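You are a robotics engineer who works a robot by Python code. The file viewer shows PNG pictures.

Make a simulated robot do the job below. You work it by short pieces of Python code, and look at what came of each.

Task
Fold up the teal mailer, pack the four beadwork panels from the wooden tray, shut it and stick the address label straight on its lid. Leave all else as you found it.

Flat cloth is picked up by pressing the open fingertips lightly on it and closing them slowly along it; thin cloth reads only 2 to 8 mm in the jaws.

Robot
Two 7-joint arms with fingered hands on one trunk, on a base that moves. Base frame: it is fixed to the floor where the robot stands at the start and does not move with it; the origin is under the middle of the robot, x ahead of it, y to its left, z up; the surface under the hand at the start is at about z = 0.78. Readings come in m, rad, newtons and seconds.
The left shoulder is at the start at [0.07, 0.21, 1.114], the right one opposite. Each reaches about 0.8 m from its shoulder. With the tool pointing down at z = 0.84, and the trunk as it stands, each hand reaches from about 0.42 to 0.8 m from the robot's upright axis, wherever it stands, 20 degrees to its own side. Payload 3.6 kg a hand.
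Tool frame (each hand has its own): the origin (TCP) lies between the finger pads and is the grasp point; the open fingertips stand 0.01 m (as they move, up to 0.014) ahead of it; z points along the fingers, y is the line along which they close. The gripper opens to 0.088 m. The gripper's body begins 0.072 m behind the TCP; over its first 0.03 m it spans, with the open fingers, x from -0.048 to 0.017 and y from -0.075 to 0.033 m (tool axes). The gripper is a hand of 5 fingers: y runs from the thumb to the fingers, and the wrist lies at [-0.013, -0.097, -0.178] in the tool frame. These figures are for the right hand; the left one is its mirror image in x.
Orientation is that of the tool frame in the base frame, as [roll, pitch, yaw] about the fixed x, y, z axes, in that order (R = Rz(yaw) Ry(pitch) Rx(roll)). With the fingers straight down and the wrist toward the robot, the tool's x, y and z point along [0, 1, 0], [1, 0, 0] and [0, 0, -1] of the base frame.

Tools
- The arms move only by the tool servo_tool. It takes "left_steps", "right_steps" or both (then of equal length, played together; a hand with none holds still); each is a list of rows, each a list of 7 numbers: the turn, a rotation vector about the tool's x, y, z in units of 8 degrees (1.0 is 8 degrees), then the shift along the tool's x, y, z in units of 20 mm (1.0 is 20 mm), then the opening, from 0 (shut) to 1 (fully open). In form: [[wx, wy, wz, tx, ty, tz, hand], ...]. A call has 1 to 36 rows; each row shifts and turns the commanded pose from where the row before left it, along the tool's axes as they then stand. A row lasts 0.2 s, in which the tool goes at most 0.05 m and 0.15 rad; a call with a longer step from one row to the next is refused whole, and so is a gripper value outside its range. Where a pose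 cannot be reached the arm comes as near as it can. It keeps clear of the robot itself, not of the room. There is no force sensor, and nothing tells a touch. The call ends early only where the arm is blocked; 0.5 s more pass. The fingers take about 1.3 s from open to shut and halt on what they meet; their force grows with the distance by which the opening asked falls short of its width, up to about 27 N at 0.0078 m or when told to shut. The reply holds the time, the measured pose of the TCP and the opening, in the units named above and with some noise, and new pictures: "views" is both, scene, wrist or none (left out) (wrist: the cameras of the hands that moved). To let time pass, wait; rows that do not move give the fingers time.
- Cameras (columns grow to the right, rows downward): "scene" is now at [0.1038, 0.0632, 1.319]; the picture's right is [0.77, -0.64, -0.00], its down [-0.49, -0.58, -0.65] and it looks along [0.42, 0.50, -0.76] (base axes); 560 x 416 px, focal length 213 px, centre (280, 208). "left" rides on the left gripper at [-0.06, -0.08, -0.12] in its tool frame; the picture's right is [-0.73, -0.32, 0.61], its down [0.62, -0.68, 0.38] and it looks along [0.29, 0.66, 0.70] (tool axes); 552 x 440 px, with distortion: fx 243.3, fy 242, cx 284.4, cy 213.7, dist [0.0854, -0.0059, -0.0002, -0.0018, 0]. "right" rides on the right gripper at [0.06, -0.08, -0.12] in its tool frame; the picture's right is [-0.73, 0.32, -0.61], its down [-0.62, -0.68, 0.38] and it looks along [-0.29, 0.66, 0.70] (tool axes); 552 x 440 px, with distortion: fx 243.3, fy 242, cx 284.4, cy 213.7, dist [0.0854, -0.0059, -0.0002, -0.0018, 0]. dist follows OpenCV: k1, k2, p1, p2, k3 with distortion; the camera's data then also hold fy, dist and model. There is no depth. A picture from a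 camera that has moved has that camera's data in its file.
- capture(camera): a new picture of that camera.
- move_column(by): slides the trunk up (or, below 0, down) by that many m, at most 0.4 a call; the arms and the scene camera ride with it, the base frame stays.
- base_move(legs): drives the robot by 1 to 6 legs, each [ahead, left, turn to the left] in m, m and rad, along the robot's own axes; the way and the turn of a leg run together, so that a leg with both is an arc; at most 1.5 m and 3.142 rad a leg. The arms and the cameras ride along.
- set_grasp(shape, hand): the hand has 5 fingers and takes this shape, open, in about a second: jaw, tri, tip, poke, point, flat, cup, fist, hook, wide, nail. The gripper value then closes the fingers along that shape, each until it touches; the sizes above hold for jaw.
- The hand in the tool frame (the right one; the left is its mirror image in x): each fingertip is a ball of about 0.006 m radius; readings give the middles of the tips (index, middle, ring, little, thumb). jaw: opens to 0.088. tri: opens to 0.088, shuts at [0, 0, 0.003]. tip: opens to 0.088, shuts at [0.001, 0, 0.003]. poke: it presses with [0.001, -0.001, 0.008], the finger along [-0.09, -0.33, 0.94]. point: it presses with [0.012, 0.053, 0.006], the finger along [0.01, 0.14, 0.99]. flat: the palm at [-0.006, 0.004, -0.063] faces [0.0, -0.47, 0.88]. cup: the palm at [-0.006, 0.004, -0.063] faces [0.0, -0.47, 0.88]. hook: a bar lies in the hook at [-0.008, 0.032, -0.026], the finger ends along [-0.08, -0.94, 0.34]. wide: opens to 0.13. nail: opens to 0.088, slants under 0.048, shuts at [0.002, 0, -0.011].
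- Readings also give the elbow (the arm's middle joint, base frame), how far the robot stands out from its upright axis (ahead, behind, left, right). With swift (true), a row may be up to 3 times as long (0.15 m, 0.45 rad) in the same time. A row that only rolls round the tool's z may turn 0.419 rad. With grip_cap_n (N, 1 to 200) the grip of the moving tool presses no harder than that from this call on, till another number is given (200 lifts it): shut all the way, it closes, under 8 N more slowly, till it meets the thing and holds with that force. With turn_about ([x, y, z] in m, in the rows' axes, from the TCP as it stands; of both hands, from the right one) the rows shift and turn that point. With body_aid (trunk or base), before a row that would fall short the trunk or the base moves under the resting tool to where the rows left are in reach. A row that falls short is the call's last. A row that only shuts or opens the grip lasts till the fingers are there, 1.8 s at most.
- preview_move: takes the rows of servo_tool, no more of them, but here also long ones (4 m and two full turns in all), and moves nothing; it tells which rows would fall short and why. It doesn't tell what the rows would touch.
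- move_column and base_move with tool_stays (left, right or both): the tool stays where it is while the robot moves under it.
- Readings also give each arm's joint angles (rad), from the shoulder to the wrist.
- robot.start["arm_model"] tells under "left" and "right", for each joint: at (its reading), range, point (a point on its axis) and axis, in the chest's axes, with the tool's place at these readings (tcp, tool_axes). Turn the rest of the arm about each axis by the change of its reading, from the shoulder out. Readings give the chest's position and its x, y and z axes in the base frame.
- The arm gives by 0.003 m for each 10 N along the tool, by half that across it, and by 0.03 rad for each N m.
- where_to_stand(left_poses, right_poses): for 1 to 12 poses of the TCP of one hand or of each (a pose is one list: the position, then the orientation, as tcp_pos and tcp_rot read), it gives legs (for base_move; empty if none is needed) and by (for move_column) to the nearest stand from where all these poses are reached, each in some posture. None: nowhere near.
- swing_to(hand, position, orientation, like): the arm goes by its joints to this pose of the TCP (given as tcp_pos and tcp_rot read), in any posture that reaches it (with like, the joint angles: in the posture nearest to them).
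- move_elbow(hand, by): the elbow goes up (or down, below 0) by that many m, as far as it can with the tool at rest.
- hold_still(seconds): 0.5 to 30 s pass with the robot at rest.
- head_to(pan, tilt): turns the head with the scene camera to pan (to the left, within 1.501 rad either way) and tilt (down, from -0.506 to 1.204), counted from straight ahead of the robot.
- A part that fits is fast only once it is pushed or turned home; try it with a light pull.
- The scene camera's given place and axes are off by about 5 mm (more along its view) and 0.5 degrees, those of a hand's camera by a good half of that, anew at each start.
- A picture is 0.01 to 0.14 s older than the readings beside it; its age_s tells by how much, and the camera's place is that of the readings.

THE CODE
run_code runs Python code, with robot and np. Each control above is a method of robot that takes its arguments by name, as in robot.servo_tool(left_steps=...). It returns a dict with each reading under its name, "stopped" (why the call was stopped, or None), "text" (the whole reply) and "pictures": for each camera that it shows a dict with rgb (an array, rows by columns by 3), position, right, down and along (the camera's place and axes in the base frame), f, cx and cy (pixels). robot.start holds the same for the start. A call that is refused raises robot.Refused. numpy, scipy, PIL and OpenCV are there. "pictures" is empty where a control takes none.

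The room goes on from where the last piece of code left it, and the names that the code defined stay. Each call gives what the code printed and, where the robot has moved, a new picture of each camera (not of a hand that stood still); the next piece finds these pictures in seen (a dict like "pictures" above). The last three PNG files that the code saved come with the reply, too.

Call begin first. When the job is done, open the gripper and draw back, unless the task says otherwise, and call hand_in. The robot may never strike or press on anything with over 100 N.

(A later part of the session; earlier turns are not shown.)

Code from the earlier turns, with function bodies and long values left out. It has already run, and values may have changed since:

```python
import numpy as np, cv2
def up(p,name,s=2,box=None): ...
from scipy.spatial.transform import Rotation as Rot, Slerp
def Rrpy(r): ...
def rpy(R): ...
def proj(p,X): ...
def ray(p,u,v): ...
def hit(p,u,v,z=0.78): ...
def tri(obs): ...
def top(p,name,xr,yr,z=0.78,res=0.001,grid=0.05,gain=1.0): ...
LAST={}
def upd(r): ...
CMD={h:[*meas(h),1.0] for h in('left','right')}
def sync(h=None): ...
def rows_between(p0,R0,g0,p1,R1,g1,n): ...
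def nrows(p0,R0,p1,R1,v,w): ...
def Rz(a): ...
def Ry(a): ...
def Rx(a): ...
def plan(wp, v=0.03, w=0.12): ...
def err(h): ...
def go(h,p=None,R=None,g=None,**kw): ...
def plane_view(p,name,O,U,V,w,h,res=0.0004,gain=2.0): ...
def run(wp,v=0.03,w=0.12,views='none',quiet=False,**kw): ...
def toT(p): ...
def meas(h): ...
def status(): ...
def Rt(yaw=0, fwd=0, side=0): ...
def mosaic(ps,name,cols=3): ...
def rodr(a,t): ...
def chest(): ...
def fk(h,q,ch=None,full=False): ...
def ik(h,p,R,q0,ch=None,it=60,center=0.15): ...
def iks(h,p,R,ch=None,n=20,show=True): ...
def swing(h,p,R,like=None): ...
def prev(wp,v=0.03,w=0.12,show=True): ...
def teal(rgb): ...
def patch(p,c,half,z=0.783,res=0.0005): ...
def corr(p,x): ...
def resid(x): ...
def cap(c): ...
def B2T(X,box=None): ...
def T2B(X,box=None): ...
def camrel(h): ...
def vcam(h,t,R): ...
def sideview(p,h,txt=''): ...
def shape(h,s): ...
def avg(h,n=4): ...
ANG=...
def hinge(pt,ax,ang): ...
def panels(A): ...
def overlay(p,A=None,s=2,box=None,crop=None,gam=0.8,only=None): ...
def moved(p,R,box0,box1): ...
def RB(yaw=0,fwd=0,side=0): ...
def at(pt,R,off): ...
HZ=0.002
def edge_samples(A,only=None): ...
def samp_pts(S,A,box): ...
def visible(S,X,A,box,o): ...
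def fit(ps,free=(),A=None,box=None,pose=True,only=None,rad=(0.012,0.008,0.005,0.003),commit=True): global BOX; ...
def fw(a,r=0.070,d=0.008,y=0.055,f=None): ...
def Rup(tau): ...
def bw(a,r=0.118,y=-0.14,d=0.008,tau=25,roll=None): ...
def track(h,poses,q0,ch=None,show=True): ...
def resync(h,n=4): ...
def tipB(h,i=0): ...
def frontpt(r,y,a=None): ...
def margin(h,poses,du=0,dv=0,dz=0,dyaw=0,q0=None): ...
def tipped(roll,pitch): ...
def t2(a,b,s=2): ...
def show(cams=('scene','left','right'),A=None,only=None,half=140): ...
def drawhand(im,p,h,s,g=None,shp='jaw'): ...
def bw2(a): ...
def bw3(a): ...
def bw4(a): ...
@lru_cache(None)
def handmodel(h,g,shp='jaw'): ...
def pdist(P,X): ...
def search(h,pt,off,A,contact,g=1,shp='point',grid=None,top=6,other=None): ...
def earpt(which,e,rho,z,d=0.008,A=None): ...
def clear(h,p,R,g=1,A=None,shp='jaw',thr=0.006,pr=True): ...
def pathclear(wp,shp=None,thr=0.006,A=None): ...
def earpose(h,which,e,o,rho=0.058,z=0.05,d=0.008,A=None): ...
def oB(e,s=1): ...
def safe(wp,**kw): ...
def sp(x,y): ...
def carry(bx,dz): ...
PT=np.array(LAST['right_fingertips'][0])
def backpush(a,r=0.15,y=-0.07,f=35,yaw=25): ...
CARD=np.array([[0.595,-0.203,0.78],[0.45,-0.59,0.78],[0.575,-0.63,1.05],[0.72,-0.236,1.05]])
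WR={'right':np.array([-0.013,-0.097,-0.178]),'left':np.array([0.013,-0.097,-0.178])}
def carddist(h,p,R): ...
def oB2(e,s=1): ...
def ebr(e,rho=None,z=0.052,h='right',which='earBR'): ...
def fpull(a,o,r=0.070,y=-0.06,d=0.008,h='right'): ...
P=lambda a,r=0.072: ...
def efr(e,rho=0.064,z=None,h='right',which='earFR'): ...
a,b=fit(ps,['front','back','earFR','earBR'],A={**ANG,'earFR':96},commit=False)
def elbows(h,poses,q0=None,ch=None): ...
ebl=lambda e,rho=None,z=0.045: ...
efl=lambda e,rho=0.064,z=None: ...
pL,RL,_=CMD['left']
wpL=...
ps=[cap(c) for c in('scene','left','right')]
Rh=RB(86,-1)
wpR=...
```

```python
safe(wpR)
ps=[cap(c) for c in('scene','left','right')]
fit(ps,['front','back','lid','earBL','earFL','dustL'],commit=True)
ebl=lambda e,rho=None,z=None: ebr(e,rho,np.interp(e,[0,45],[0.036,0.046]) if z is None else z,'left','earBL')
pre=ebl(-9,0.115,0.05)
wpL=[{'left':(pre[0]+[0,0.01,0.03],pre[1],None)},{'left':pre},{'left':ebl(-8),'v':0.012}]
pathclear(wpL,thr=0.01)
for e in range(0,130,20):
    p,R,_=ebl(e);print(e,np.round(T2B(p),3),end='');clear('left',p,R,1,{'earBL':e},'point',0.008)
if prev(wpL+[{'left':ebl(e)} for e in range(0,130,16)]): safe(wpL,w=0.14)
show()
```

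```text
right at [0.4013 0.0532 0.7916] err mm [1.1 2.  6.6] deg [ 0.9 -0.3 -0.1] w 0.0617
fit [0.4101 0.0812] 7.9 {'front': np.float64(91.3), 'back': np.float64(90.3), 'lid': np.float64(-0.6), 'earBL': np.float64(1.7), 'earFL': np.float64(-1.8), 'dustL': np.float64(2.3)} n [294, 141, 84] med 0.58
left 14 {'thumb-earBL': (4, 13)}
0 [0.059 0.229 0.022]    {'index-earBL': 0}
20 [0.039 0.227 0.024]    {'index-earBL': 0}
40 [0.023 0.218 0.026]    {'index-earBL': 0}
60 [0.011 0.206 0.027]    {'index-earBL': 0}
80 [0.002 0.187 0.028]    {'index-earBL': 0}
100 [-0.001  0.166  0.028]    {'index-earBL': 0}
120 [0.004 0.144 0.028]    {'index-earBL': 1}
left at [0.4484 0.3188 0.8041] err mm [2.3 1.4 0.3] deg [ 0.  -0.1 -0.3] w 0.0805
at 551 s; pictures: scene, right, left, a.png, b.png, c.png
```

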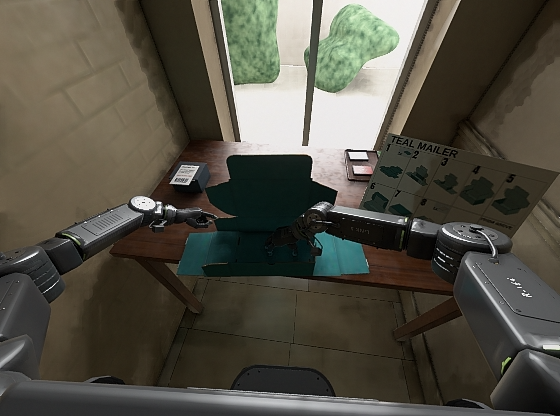

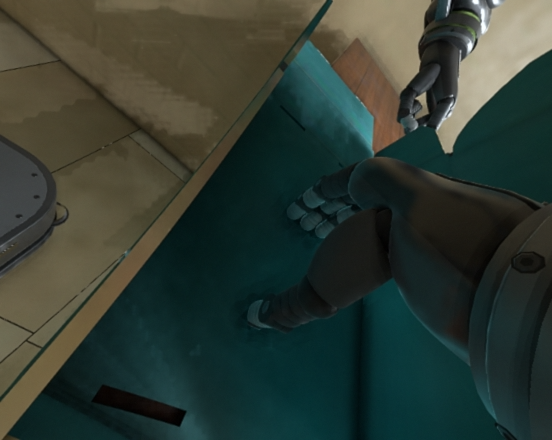

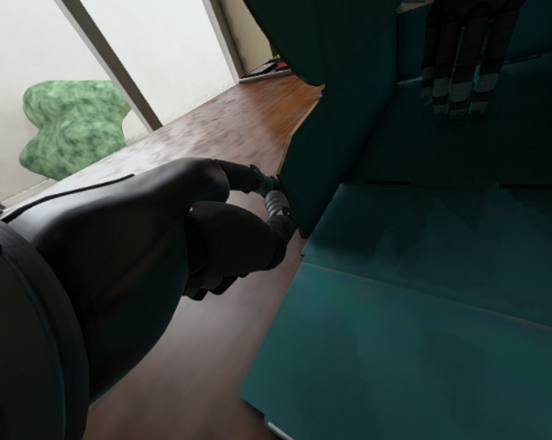

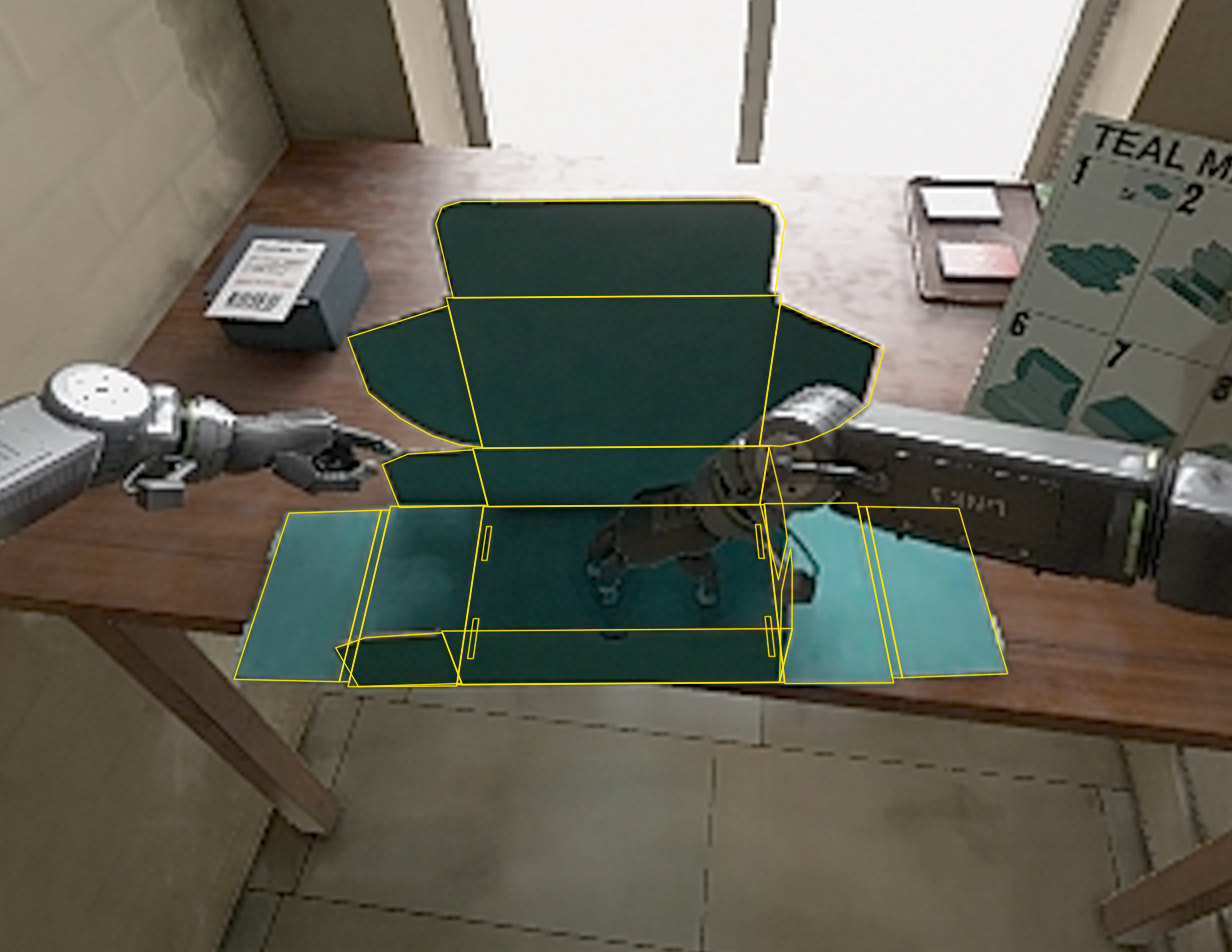

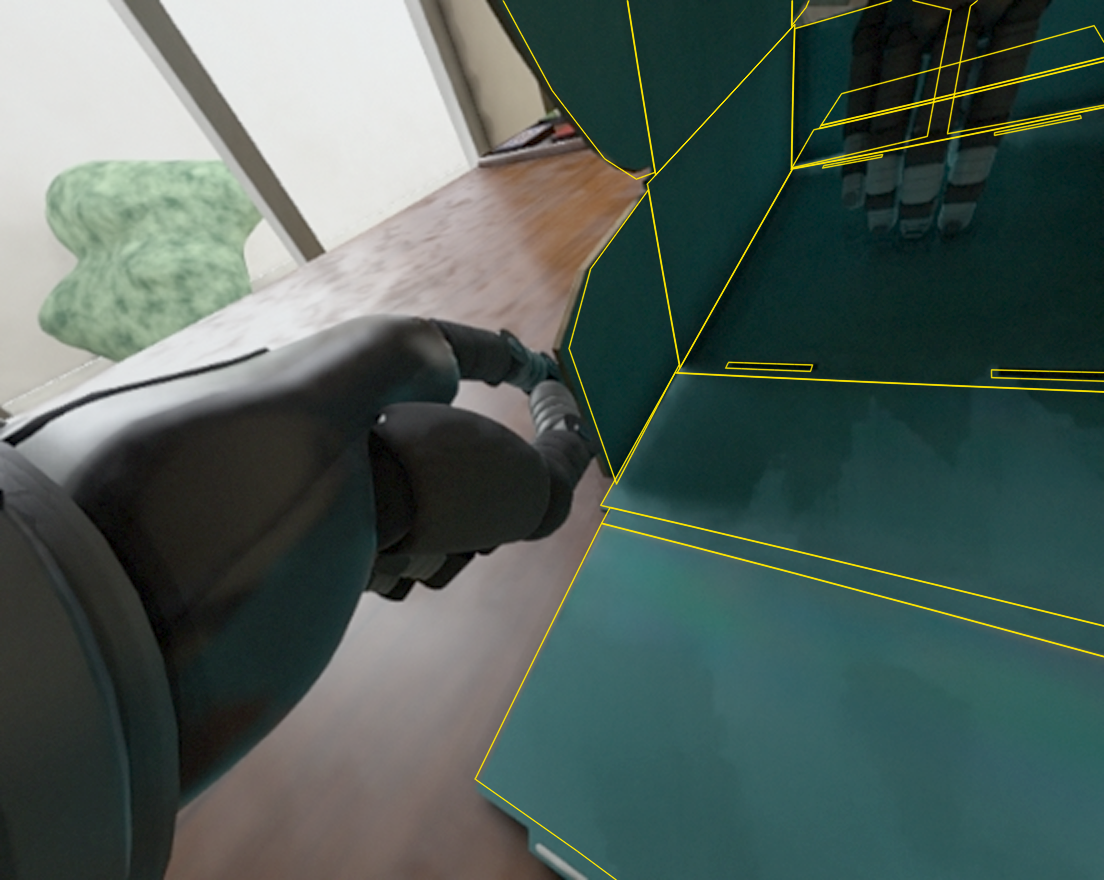

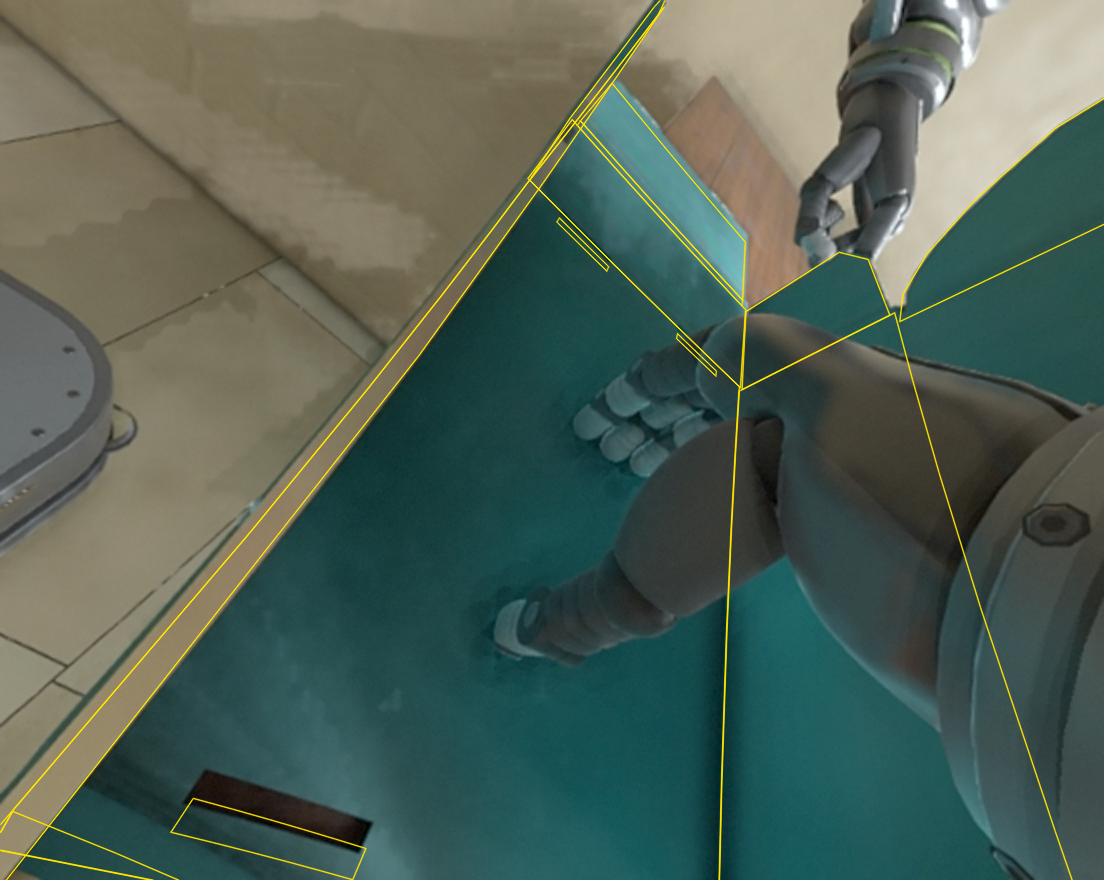

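```python
def sweep(h,which,f,wall,emax=128):
    safe([{h:f(e)} for e in(0,8,16,24,32,40,48)],v=0.018)
    ps=[cap(c) for c in('scene','left','right')]
    a,b=fit(ps,['front','back',which],A={**ANG,which:44},commit=False)
    if abs(a[which]-44)>9 or abs(a[wall]-91)>5: print('CHECK');return False
    safe([{h:f(e)} for e in(58,68,78,88,100)],v=0.02)
    ps=[cap(c) for c in('scene','left','right')]
    a,b=fit(ps,['front','back',which],A={**ANG,which:96},commit=False)
    if abs(a[which]-97)>9 or abs(a[wall]-90)>5: print('CHECK');return False
    safe([{h:f(e)} for e in(110,120,emax)],v=0.02)
    ps=[cap(c) for c in('scene','left','right')]
    fit(ps,['front','back',which],A={**ANG,which:emax-4},commit=False)
    safe([{h:f(e)} for e in(118,105,92,80,70,60)],v=0.03)
    ps=[cap(c) for c in('scene','left','right')]
    fit(ps,['front','back','lid',which],A={**ANG,which:81},commit=True);return True
ANG.update(back=90,lid=0,dustL=0,earBL=0,earFL=0)
print(sweep('left','earBL',ebl,'back'));show()
```

```text
left at [0.3993 0.2961 0.8079] err mm [0.9 0.6 0.3] deg [-0.2 -0.3  0.1] w 0.0805
fit [0.4096 0.0824] 8.37 {'front': np.float64(91.5), 'back': np.float64(92.5), 'earBL': np.float64(44.6)} n [287, 113, 53] med 0.54
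left at [0.3872 0.2462 0.8081] err mm [ 0.2  1.1 -0.1] deg [ 0.1 -0.1  0.3] w 0.0002
fit [0.4057 0.0809] 7.99 {'front': np.float64(94.2), 'back': np.float64(91.4), 'earBL': np.float64(101.5)} n [246, 137, 59] med 0.57
left at [0.4008 0.2184 0.8092] err mm [1.2 0.8 1. ] deg [0.  0.  0.3] w 0.0807
fit [0.4063 0.0819] 8.0 {'front': np.float64(93.8), 'back': np.float64(90.1), 'earBL': np.float64(131.2)} n [270, 113, 57] med 0.57
left at [0.3939 0.2885 0.8076] err mm [0.9 2.2 0. ] deg [-0.2 -0.3  0.1] w 0.0807
fit [0.406 0.082] 8.18 {'front': np.float64(93.9), 'back': np.float64(87.2), 'lid': np.float64(2.1), 'earBL': np.float64(85.5)} n [283, 156, 60] med 0.59
True
at 557 s; pictures: scene, left, a.png, b.png, c.png
```

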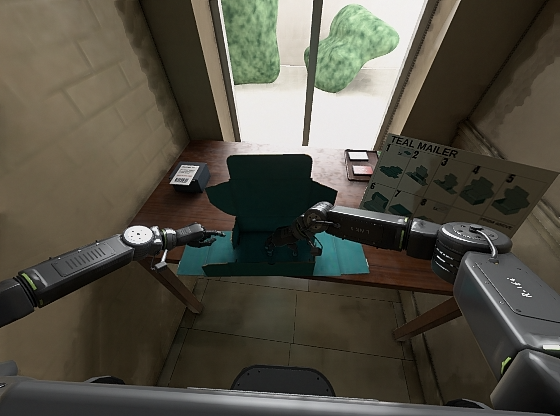

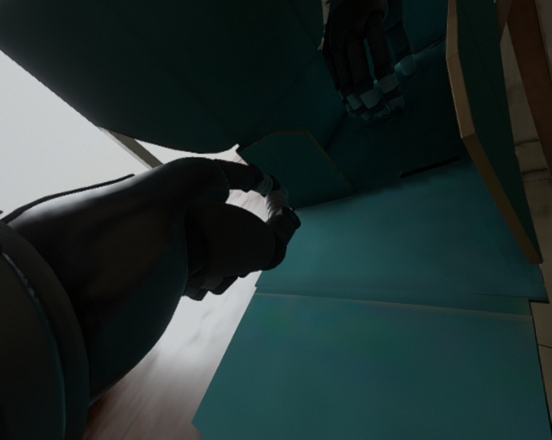

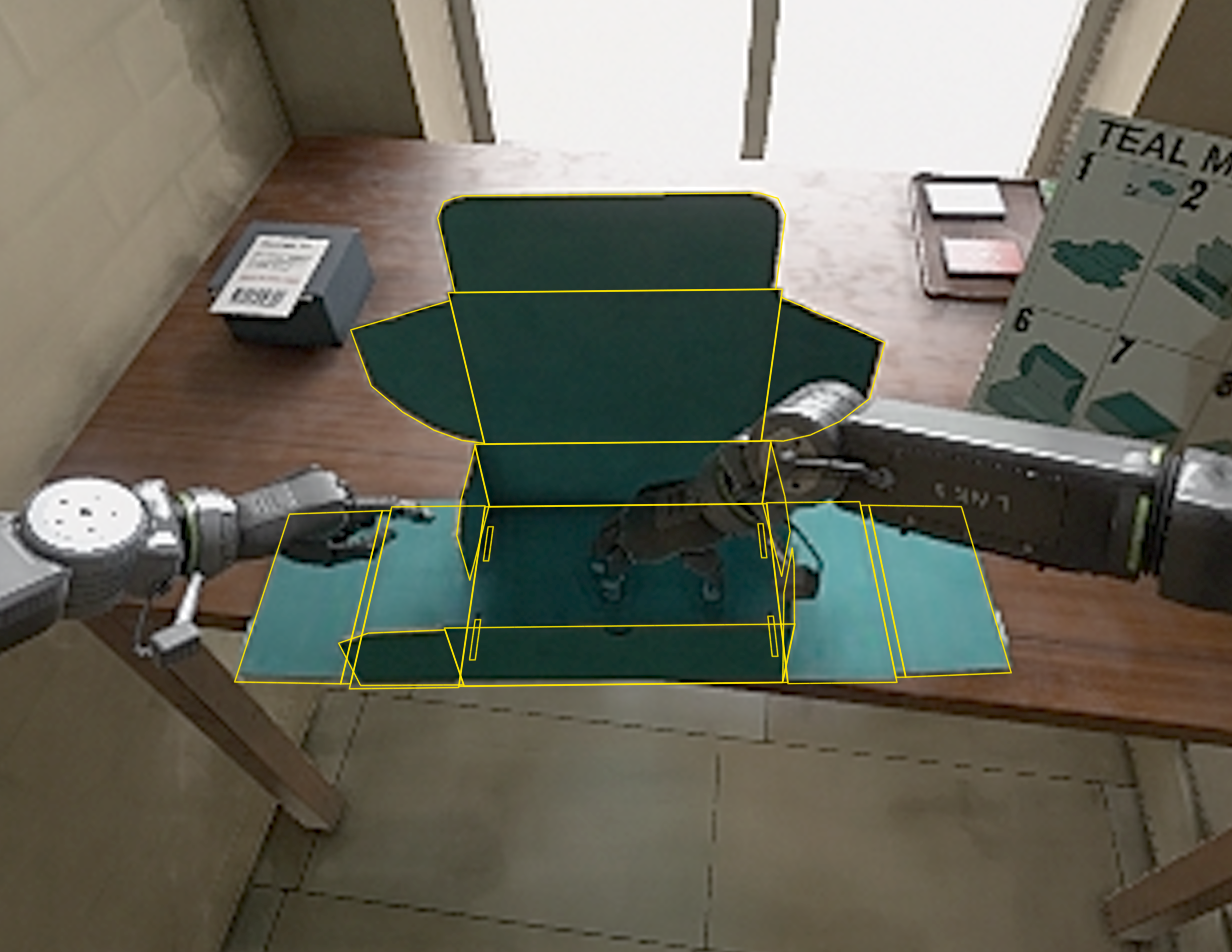

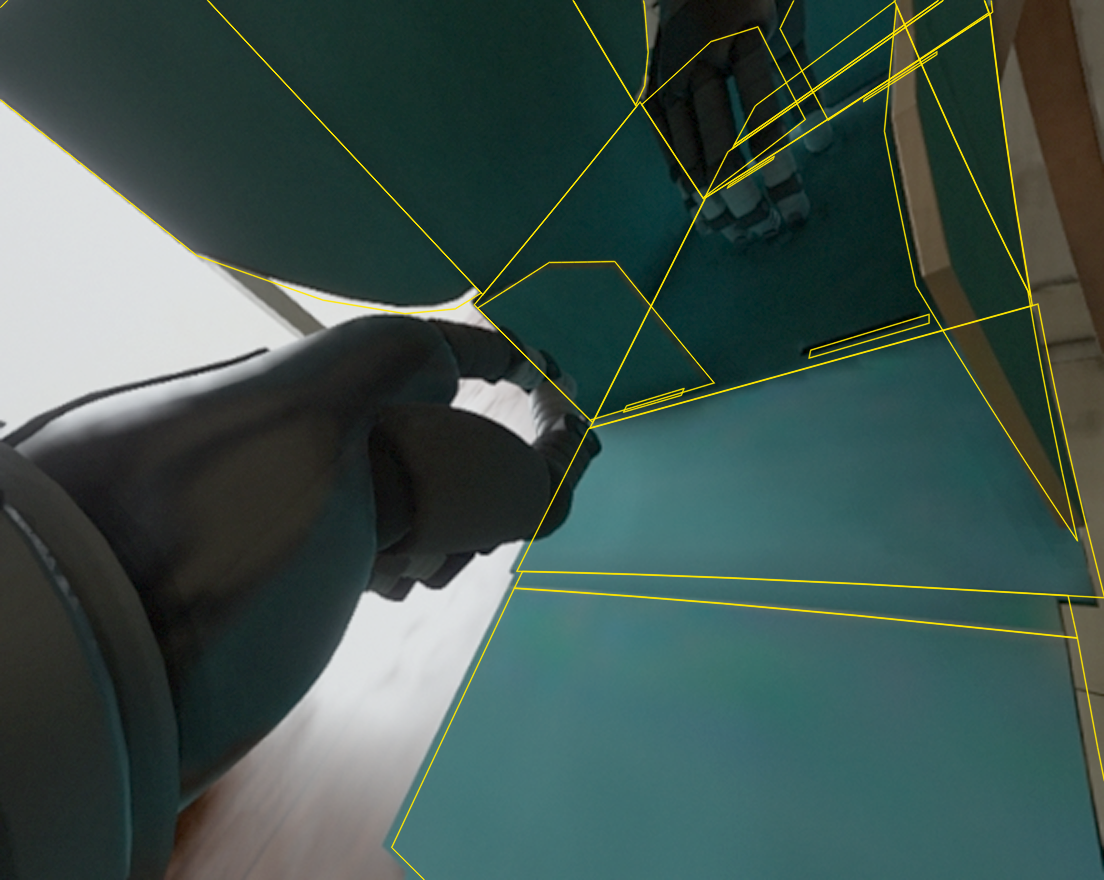

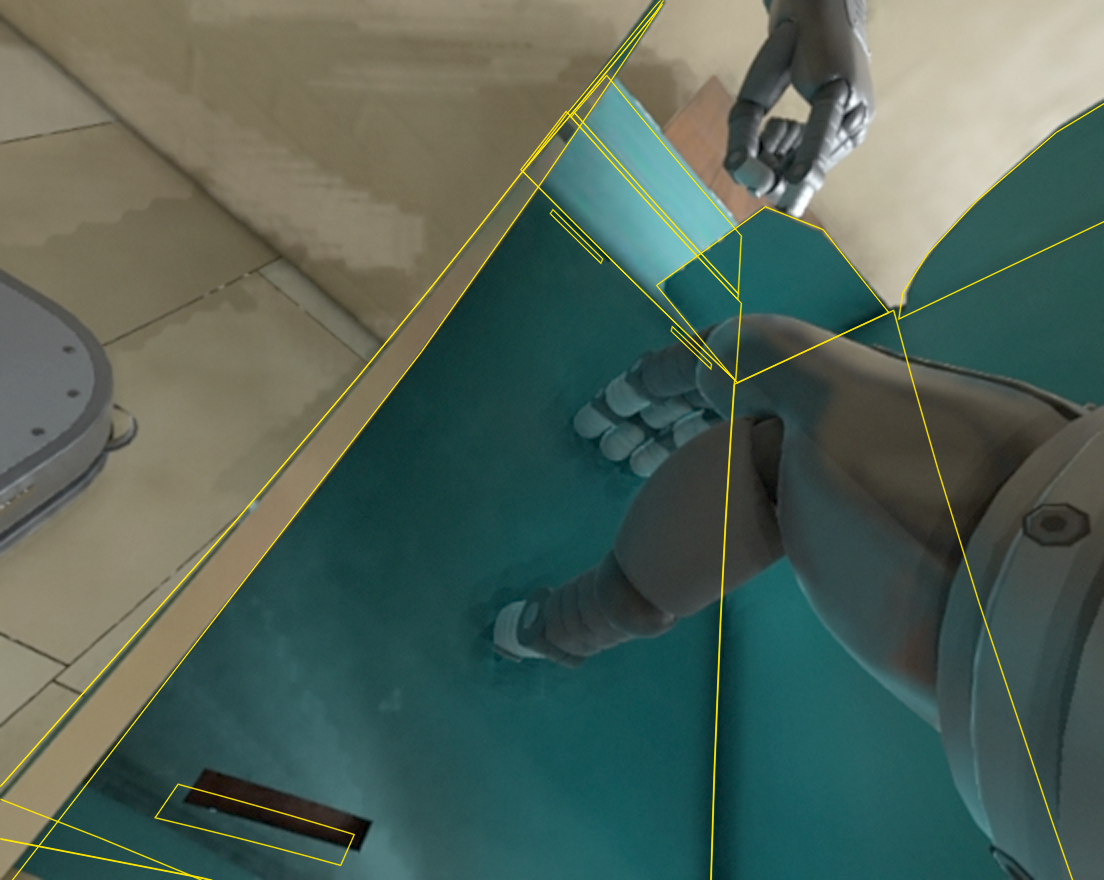

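```python
BOX={'c':np.array([0.408,0.0828]),'yaw':8.1};ANG.update(front=91,back=89,lid=1)
pre=efl(-12,0.115,0.03)
wpL=[{'left':(B2T([-0.01,0.28,0.06]),None,None)},{'left':(pre[0]+[0,0,0.03],pre[1],None)},{'left':pre},{'left':efl(-8),'v':0.015}]
pathclear(wpL,thr=0.012)
if prev(wpL+[{'left':efl(e)} for e in range(0,130,16)]):
    safe(wpL,w=0.14);status()
    print(sweep('left','earFL',efl,'front',127))
show()
```

```text
left 20 {'middle-earFL': (7, 19), 'index-earFL': (10, 19)}
left at [0.2757 0.3047 0.791 ] err mm [ 1.7  1.1 -0.7] deg [-0.1 -0.2  0. ] w 0.0807
left [0.2757 0.3047 0.791 ] z [ 0.08 -0.19 -0.98] y [ 0.38 -0.9   0.21] w 0.0807 point q [0.297, 1.333, -0.969, 1.817, 2.225, -0.599, -1.545] elbow [0.004 0.508 1.11 ]
right [0.4024 0.05   0.7917] z [ 0.01  0.01 -1.  ] y [-0.07  1.    0.01] w 0.0678 jaw q [1.107, 0.447, -1.632, 1.461, -1.557, 0.717, 2.438] elbow [ 0.287 -0.287  1.064]
base [-0.065 -0.005  0.   ] 4.7 chest z 1.1959 out [0.534, 0.267, 0.57, 0.383]
left at [0.3275 0.2956 0.7986] err mm [-0.7  1.7  0.4] deg [-0.  -0.   0.1] w 0.0
fit [0.4077 0.0837] 7.71 {'front': np.float64(90.8), 'back': np.float64(88.6), 'earFL': np.float64(47.4)} n [274, 122, 73] med 0.56
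left at [0.3572 0.2463 0.7983] err mm [1.4 1.4 0.1] deg [-0.2 -0.   0. ] w 0.0
fit [0.408  0.0825] 8.08 {'front': np.float64(92.6), 'back': np.float64(88.5), 'earFL': np.float64(96.9)} n [267, 132, 67] med 0.51
left at [0.3516 0.2159 0.7995] err mm [0.2 0.8 1.3] deg [-0.1 -0.1  0.2] w 0.0808
fit [0.4069 0.0826] 7.82 {'front': np.float64(93.4), 'back': np.float64(88.4), 'earFL': np.float64(125.6)} n [257, 130, 65] med 0.52
left at [0.3377 0.2865 0.7982] err mm [ 0.7  1.6 -0. ] deg [-0.1 -0.1  0. ] w 0.0
fit [0.4081 0.0835] 7.95 {'front': np.float64(90.8), 'back': np.float64(88.4), 'lid': np.float64(1.0), 'earFL': np.float64(82.1)} n [291, 136, 80] med 0.49
True
at 567 s; pictures: scene, left, a.png, b.png, c.png
```

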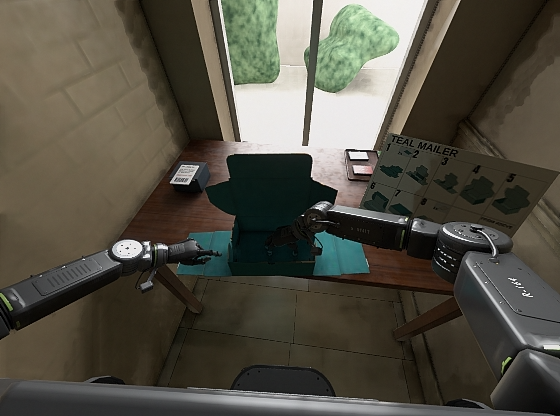

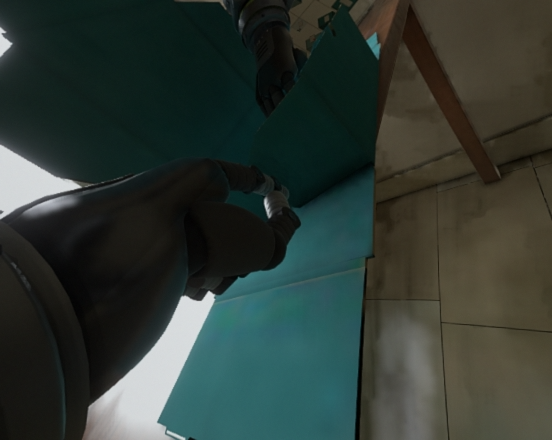

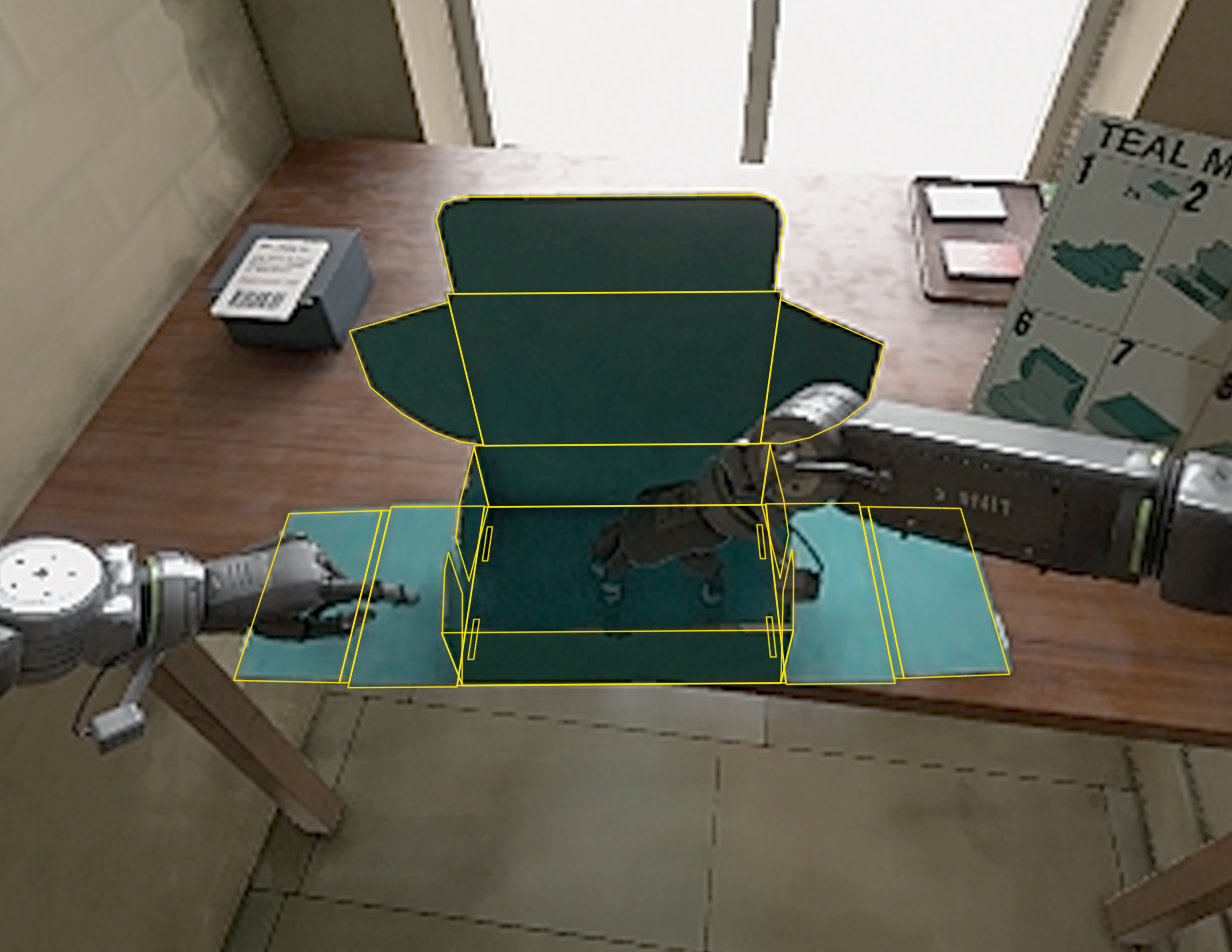

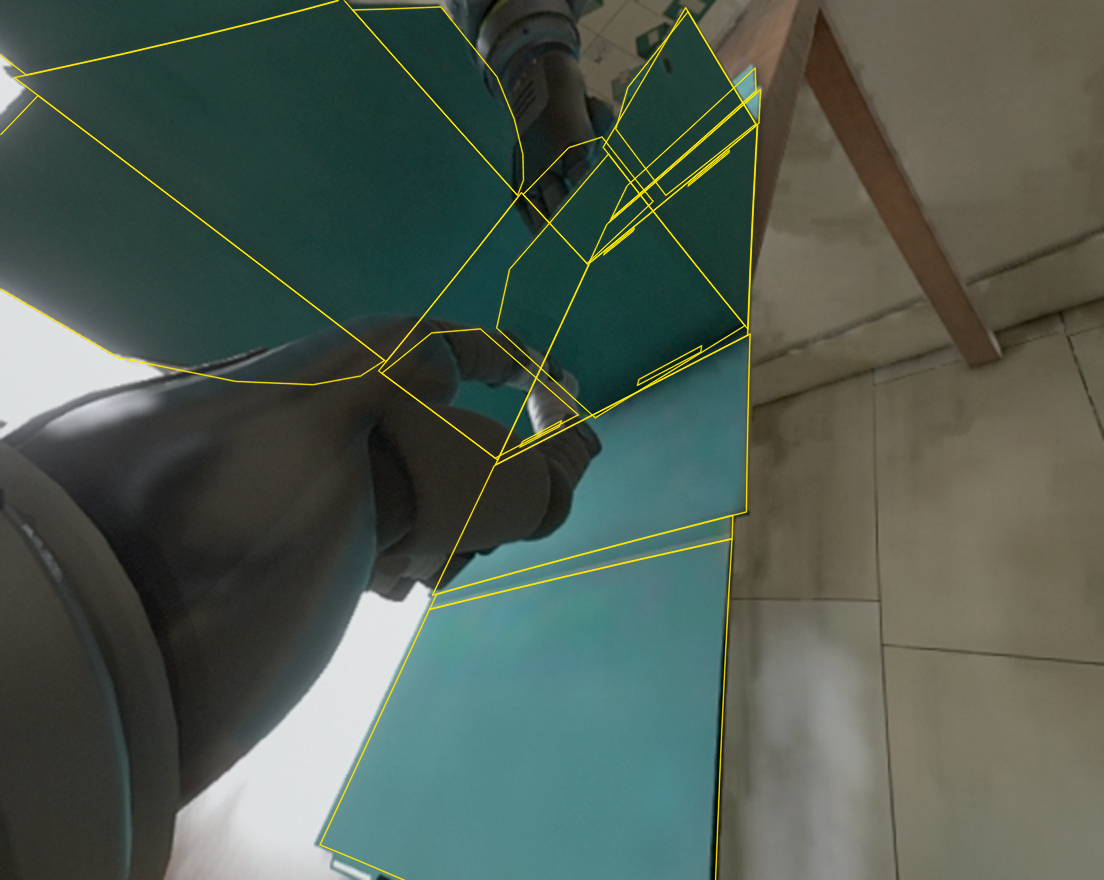

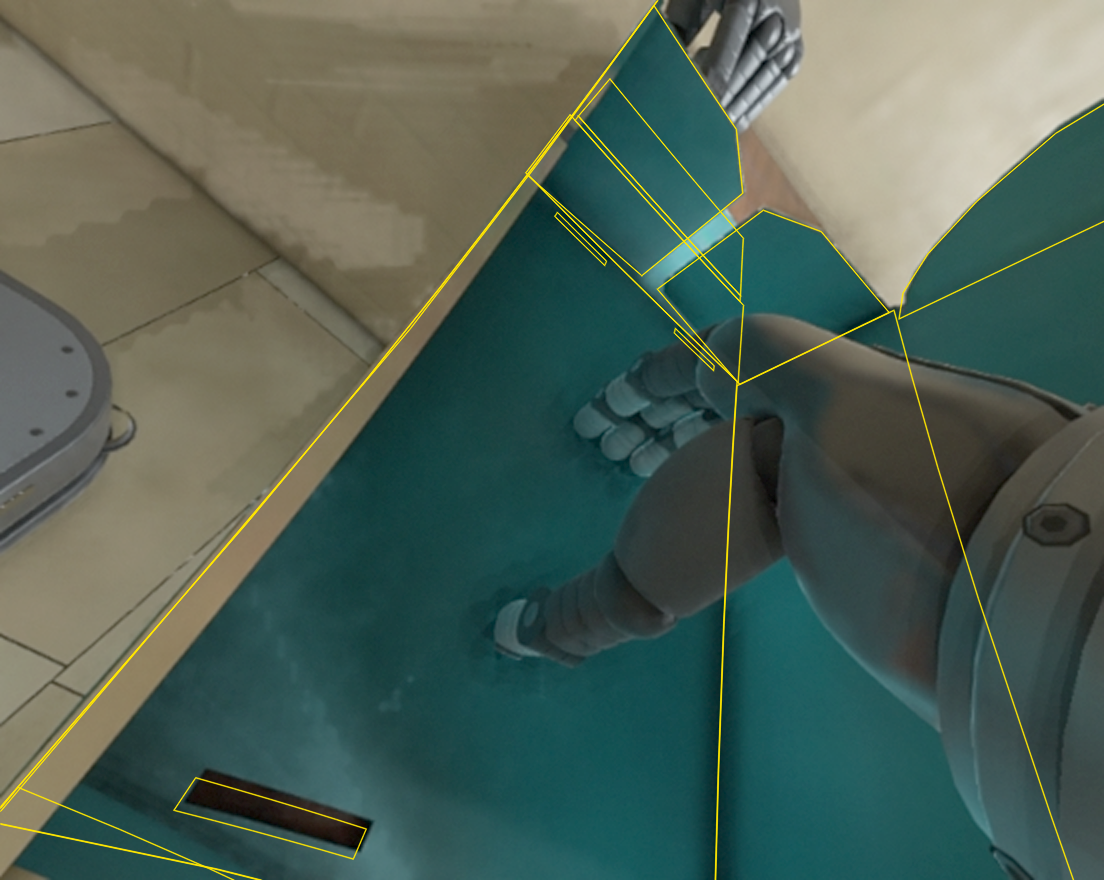

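```python
import time
def tabledist(XT):
    ue=0.343-0.012*XT[...,1]
    d=np.stack([ue-XT[...,0],XT[...,2]-0.78,0.735-XT[...,2]],-1)
    dz=np.maximum(d[...,1],d[...,2]);du=d[...,0]
    return np.where((du>0)&(dz>0),np.hypot(du,dz),np.maximum(du,dz))
def sideA(n,al,ph): return {'side'+n:al,'strip'+n:ph/2,'in'+n:ph/2}
def sidept(n,al,ph,r,x,d=0.008):
    # r: distance along the sheet from the base crease; d: offset to the outside (under side)
    s=1 if n=='L' else -1;y,z=0.1245,HZ;t=np.radians(al);left=r
    for L,dt in((0.0825,ph/2),(0.0075,ph/2),(9,0)):
        k=min(L,left);y+=k*np.cos(t);z+=k*np.sin(t);left-=k
        if left<=1e-9: break
        t+=np.radians(dt)
    return np.array([x,s*(y+d*np.sin(t)),z-d*np.cos(t)])
def gridclear(h,ptB,off,A,contact,g,shp,Rs):
    S,N=handmodel(h,g,shp);X=np.asarray(ptB)+np.einsum('kij,nj->kni',Rs,S[:,:3]-off)
    XT=X@Rz(BOX['yaw']).T+np.r_[BOX['c'],0.78]
    best=np.minimum(tabledist(XT),0.64-XT[...,1])-S[:,3]
    best=np.minimum(best,pdist(CARD,XT)-S[:,3]-0.01)
    tipnear=(np.linalg.norm(S[:,:3]-off,axis=1)<0.012)
    for n,P_ in panels({**ANG,**A}).items():
        if n.startswith('slot'): continue
        d=pdist(P_,X)-S[:,3]
        if n in contact[1]: d=d+np.where(np.isin(N,contact[0]),np.where(tipnear,0.02,0.006),0)
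        best=np.minimum(best,d)
    return best.min(1)
print(B2T([0,0,0]))
grid=[(y,f,s) for y in range(-90,21,10) for f in range(20,101,10) for s in range(-40,41,20)]
Rs=np.array([Rt(*o) for o in grid]);PTL=PT*[-1,1,1];q0=np.array(LAST['left_joint angles'])
t0=time.time()
for r in(0.07,):
    pt=sidept('L',0,0,r,-0.070,0.010)
    c=gridclear('left',pt,PTL,sideA('L',0,0),(['index'],['sideL','stripL','inL']),1,'point',Rs)
    res=[]
    for o,cc in zip(grid,c):
        if cc>0.005:
            R=RB(*o);p=at(B2T(pt),R,PTL);q,e,mg,el=ik('left',p,R,q0,it=35)
            if e<0.002 and mg>0.1: res.append((o,round(cc*1000),round(mg,2),round(el[1],2)))
    print(r,(c>0.005).sum(),res,time.time()-t0)
```

```text
[0.4080874  0.08346212 0.78      ]
0.07 148 [((-50, 70, -40), 6, np.float64(0.15), np.float64(0.3)), ((-40, 70, -40), 6, np.float64(0.26), np.float64(0.26)), ((-40, 70, -20), 6, np.float64(0.12), np.float64(0.28)), ((-40, 80, -40), 8, np.float64(0.11), np.float64(0.24)), ((-30, 70, -40), 6, np.float64(0.29), np.float64(0.22)), ((-30, 70, -20), 6, np.float64(0.22), np.float64(0.24)), ((-30, 70, 0), 5, np.float64(0.14), np.float64(0.27)), ((-30, 80, -40), 8, np.float64(0.18), np.float64(0.2)), ((-20, 70, -40), 6, np.float64(0.26), np.float64(0.18)), ((-20, 70, -20), 6, np.float64(0.29), np.float64(0.2)), ((-20, 70, 0), 5, np.float64(0.23), np.float64(0.23)), ((-20, 70, 20), 5, np.float64(0.2), np.float64(0.24)), ((-20, 80, -40), 8, np.float64(0.19), np.float64(0.17)), ((-10, 70, -40), 6, np.float64(0.16), np.float64(0.14)), ((-10, 70, -20), 6, np.float64(0.23), np.float64(0.17)), ((-10, 70, 0), 5, np.float64(0.29), np.float64(0.19)), ((-10, 70, 20), 6, np.float64(0.15), np.float64(0.2)), ((-10, 80, -40), 8, np.float64(0.11), np.float64(0.14)), ((0, 70, -20), 6, np.float64(0.1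), np.float64(0.13)), ((0, 70, 0), 6, np.float64(0.15), np.float64(0.15))] 7.141012907028198
at 567 s; pictures: none, as the robot has not moved
```

```python
def thumboff(g): return np.array([0,-(0.006+0.044*g),0.002])
grid=[(y,f,s) for y in range(-90,21,10) for f in range(0,81,10) for s in range(-40,41,20)]
Rs=np.array([Rt(*o) for o in grid])
for g,r in[(1,0.105),(1,0.135)]:
  for al in(0,25,50,70,90):
    ph=2*min(al,40)*(r-0.086)/r
    pt=sidept('L',al,ph,r,-0.071,0.009)
    c=gridclear('left',pt,thumboff(g),sideA('L',al,ph),(['thumb'],['sideL','stripL','inL']),g,'jaw',Rs)
    res=[(o,round(cc*1000)) for o,cc in zip(grid,c) if cc>0.005]
    res.sort(key=lambda t:t[0][1]+abs(t[0][2]))
    print(g,r,al,len(res),res[:16])
```

```text
1 0.105 0 91 [((-70, 20, 0), 6), ((-60, 20, 0), 6), ((-50, 20, 0), 6), ((-40, 20, 0), 6), ((-30, 20, 0), 6), ((-20, 20, 0), 6), ((-10, 20, 0), 6), ((0, 20, 0), 6), ((10, 20, 0), 6), ((20, 20, 0), 6), ((-90, 30, 0), 6), ((-80, 30, 0), 6), ((-70, 30, 0), 6), ((-60, 30, 0), 6), ((-50, 30, 0), 6), ((-40, 30, 0), 6)]
1 0.105 25 72 [((-50, 0, 0), 6), ((-40, 0, 0), 5), ((-50, 10, 0), 5), ((-40, 0, 20), 6), ((-30, 0, 20), 6), ((-40, 10, 20), 6), ((-30, 10, 20), 6), ((-20, 10, 20), 6), ((-10, 10, 20), 6), ((-40, 20, 20), 6), ((-30, 0, 40), 6), ((-30, 20, 20), 6), ((-20, 20, 20), 6), ((-10, 20, 20), 6), ((0, 20, 20), 6), ((-30, 10, 40), 6)]
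1 0.105 50 130 [((-50, 0, 40), 5), ((-30, 0, 40), 6), ((-20, 0, 40), 5), ((10, 0, -40), 6), ((20, 0, -40), 9), ((-30, 10, 40), 5), ((-20, 10, 40), 5), ((-10, 10, 40), 5), ((10, 10, -40), 6), ((20, 10, -40), 7), ((-10, 20, 40), 5), ((0, 20, 40), 5), ((-90, 70, 0), 7), ((-80, 70, 0), 6), ((-70, 70, 0), 7), ((-60, 70, 0), 8)]
1 0.105 70 191 [((10, 0, -20), 7), ((20, 0, -20), 10), ((10, 10, -20), 6), ((20, 10, -20), 8), ((10, 0, -40), 15), ((10, 20, -20), 5), ((20, 0, -40), 17), ((20, 20, -20), 5), ((-90, 50, 0), 7), ((-80, 50, 0), 6), ((-70, 50, 0), 5), ((0, 10, -40), 7), ((10, 10, -40), 16), ((20, 10, -40), 16), ((-90, 40, 20), 6), ((-90, 60, 0), 15)]
1 0.105 90 276 [((10, 0, 0), 7), ((20, 0, 0), 11), ((10, 10, 0), 6), ((20, 10, 0), 9), ((10, 0, -20), 14), ((10, 20, 0), 5), ((20, 0, -20), 17), ((20, 20, 0), 6), ((-90, 30, 0), 7), ((-80, 30, 0), 6), ((-70, 30, 0), 6), ((-60, 30, 0), 6), ((0, 10, -20), 7), ((10, 10, -20), 16), ((20, 10, -20), 16), ((-90, 20, 20), 5)]
1 0.135 0 114 [((-90, 20, 0), 6), ((-80, 20, 0), 6), ((-70, 20, 0), 6), ((-60, 20, 0), 6), ((-50, 20, 0), 6), ((-40, 20, 0), 6), ((-30, 20, 0), 6), ((-20, 20, 0), 6), ((-10, 20, 0), 6), ((0, 20, 0), 6), ((10, 20, 0), 6), ((20, 20, 0), 6), ((-90, 30, 0), 6), ((-80, 30, 0), 6), ((-70, 30, 0), 6), ((-60, 30, 0), 6)]
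1 0.135 25 139 [((-90, 0, 0), 6), ((-80, 0, 0), 6), ((-70, 0, 0), 5), ((-60, 0, 0), 5), ((-80, 0, 20), 5), ((-70, 0, 20), 6), ((-60, 0, 20), 6), ((-50, 0, 20), 6), ((-40, 0, 20), 6), ((-30, 0, 20), 6), ((-60, 10, 20), 5), ((-50, 10, 20), 6), ((-40, 10, 20), 6), ((-30, 10, 20), 6), ((-20, 10, 20), 6), ((-60, 0, 40), 5)]
1 0.135 50 240 [((10, 0, -20), 7), ((20, 0, -20), 10), ((10, 10, -20), 8), ((20, 10, -20), 9), ((-90, 40, 0), 6), ((-80, 40, 0), 6), ((-70, 40, 0), 5), ((10, 0, -40), 14), ((10, 20, -20), 8), ((20, 0, -40), 15), ((20, 20, -20), 8), ((-90, 50, 0), 10), ((-80, 50, 0), 10), ((-70, 50, 0), 9), ((-60, 50, 0), 9), ((-50, 30, -20), 6)]
1 0.135 70 329 [((10, 0, 0), 7), ((20, 0, 0), 10), ((10, 10, 0), 8), ((20, 10, 0), 9), ((-90, 20, 0), 6), ((-80, 20, 0), 6), ((-70, 20, 0), 6), ((-60, 20, 0), 6), ((-50, 20, 0), 6), ((-40, 20, 0), 7), ((10, 0, -20), 14), ((10, 20, 0), 8), ((20, 0, -20), 15), ((20, 20, 0), 8), ((-90, 30, 0), 10), ((-80, 30, 0), 10)]
1 0.135 90 418 [((-90, 0, 0), 6), ((-80, 0, 0), 6), ((-70, 0, 0), 6), ((-60, 0, 0), 7), ((-50, 0, 0), 7), ((10, 0, 0), 12), ((20, 0, 0), 15), ((-90, 10, 0), 10), ((-80, 10, 0), 10), ((-70, 10, 0), 10), ((-60, 10, 0), 10), ((-50, 10, 0), 11), ((0, 10, 0), 6), ((10, 10, 0), 14), ((20, 10, 0), 15), ((-90, 0, 20), 6)]
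at 567 s; pictures: none, as the robot has not moved
```

```python
safe([{'left':(B2T([-0.04,0.27,0.07]),RB(-68,35),0.5)}]);shape('left','nail')
go('left',g=0.5,n=3);print(LAST['left_fingertips'])
def nailoff(g): return np.array([0,-(0.0062+0.044*g),-0.0113])
def lift(n,al,g=0.5,r=0.158,x=-0.062,d=0.008,ph=None,yaw=70,gc=None):
    s=1 if n=='L' else -1
    ph=np.interp(al,[0,40,90],[0,36,44]) if ph is None else ph
    f=np.interp(al+ph,[0,40,80,135],[38,35,15,-15]);R=RB(-s*np.interp(al,[0,30],[yaw,80]),f)
    return at(B2T(sidept(n,al,ph,r,x,d)),R,nailoff(g)),R,g if gc is None else gc
pre=lift('L',0,r=0.195,d=0.013)
wp1=[{'left':(pre[0]+[0,0,0.06],pre[1],0.5)},{'left':pre},{'left':lift('L',0,d=0.013),'v':0.01}]
wp2=[{'left':lift('L',a),'v':0.015} for a in(0,5,10,15,20)]
wp3=[{'left':lift('L',20,g)} for g in(0.4,0.3,0.2,0.1,0.03)]
wp4=[{'left':lift('L',a,0.03,gc=0)} for a in range(26,91,8)]
print(prev(wp1+wp2+wp3+wp4));elbows('left',[w['left'] for w in wp1+wp2[::4]+wp4[::2]])
print('table edge in B',T2B([0.339,0.37,0.78]))
```

```text
left at [0.3311 0.3453 0.85  ] err mm [-0.  -0.1 -0. ] deg [-0.2 -0.   0.2] w 0.0
left at [0.3311 0.3453 0.85  ] err mm [-0.  -0.1 -0. ] deg [-0.2 -0.   0.2] w 0.0415
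[[-0.0001, 0.0269, -0.0099], [0.0076, -0.0033, -0.0402], [0.021, -0.0058, -0.0469], [0.0309, -0.0073, -0.0516], [-0.0006, -0.0266, -0.0111]]
True
  mg 0.26 e 0.000 elbow [-0.02  0.48  1.03] wrist [0.24 0.54 0.92] q [-0.1  1.  -0.2  1.4  2.5 -1.1 -1.9]
  mg 0.16 e 0.000 elbow [-0.    0.45  1.  ] wrist [0.24 0.54 0.86] q [ 0.   0.9 -0.3  1.2  2.4 -1.2 -2. ]
  mg 0.26 e 0.000 elbow [-0.01  0.44  0.99] wrist [0.25 0.5  0.86] q [-0.   0.8 -0.2  1.3  2.3 -1.2 -1.9]
  mg 0.25 e 0.000 elbow [-0.01  0.44  0.99] wrist [0.25 0.5  0.86] q [-0.   0.8 -0.2  1.3  2.3 -1.2 -1.9]
  mg 0.29 e 0.000 elbow [-0.02  0.47  1.02] wrist [0.27 0.49 0.95] q [-0.   1.  -0.2  1.6  2.3 -1.1 -1.7]
  mg 0.31 e 0.000 elbow [-0.01  0.48  1.04] wrist [0.27 0.48 0.97] q [-0.   1.1 -0.2  1.6  2.3 -1.1 -1.6]
  mg 0.46 e 0.000 elbow [0.01 0.5  1.08] wrist [0.29 0.41 1.04] q [ 0.2  1.2 -0.5  1.9  2.  -1.  -1.2]
  mg 0.41 e 0.000 elbow [0.05 0.5  1.09] wrist [0.3  0.35 1.08] q [ 0.5  1.2 -0.7  2.   1.7 -1.  -0.8]
  mg 0.30 e 0.000 elbow [0.11 0.48 1.1 ] wrist [0.32 0.28 1.11] q [ 0.9  1.1 -1.1  2.1  1.5 -1.1 -0.4]
  mg 0.26 e 0.000 elbow [0.17 0.45 1.13] wrist [0.33 0.2  1.11] q [ 1.2  0.9 -1.5  2.1  1.4 -1.2 -0.2]
table edge in B [-0.02879038  0.29333963  0.        ]
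at 571 s; pictures: scene, left
```

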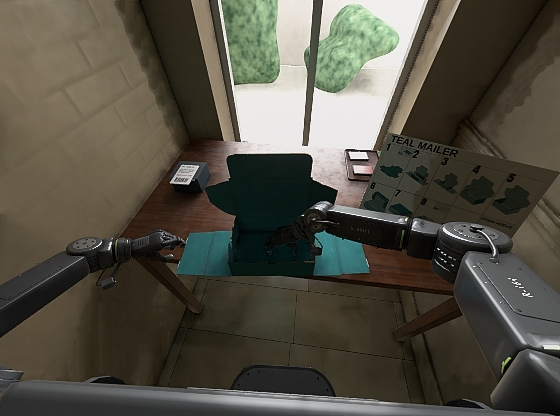

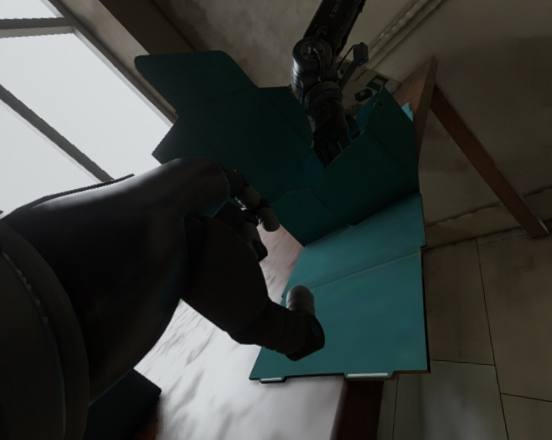

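```python
safe(wp1[:2]);status()
safe(wp1[2:]);print(tipB('left',4),tipB('left',0));show()
```

```text
left at [0.3181 0.365  0.7776] err mm [ 2.  -0.5  0.1] deg [-0.4 -0.  -0.1] w 0.0424
left [0.3181 0.365  0.7776] z [ 0.29 -0.55 -0.78] y [ 0.37 -0.69  0.62] w 0.0424 nail q [0.045, 0.93, -0.368, 1.162, 2.496, -1.225, -1.997] elbow [0.004 0.456 1.006]
right [0.4035 0.0513 0.7931] z [ 0.01  0.01 -1.  ] y [-0.06  1.    0.01] w 0.0651 jaw q [1.108, 0.449, -1.632, 1.464, -1.56, 0.716, 2.443] elbow [ 0.291 -0.288  1.062]
base [-0.065 -0.005  0.   ] 4.7 chest z 1.1948 out [0.534, 0.267, 0.56, 0.383]
left at [0.3219 0.3301 0.7767] err mm [ 0.6  1.2 -0.8] deg [-0.3 -0.  -0. ] w 0.0424
[-0.06115517  0.28327593 -0.01241757] [-0.04651809  0.24087644  0.02179426]
at 574 s; pictures: scene, left, a.png, b.png, c.png
```

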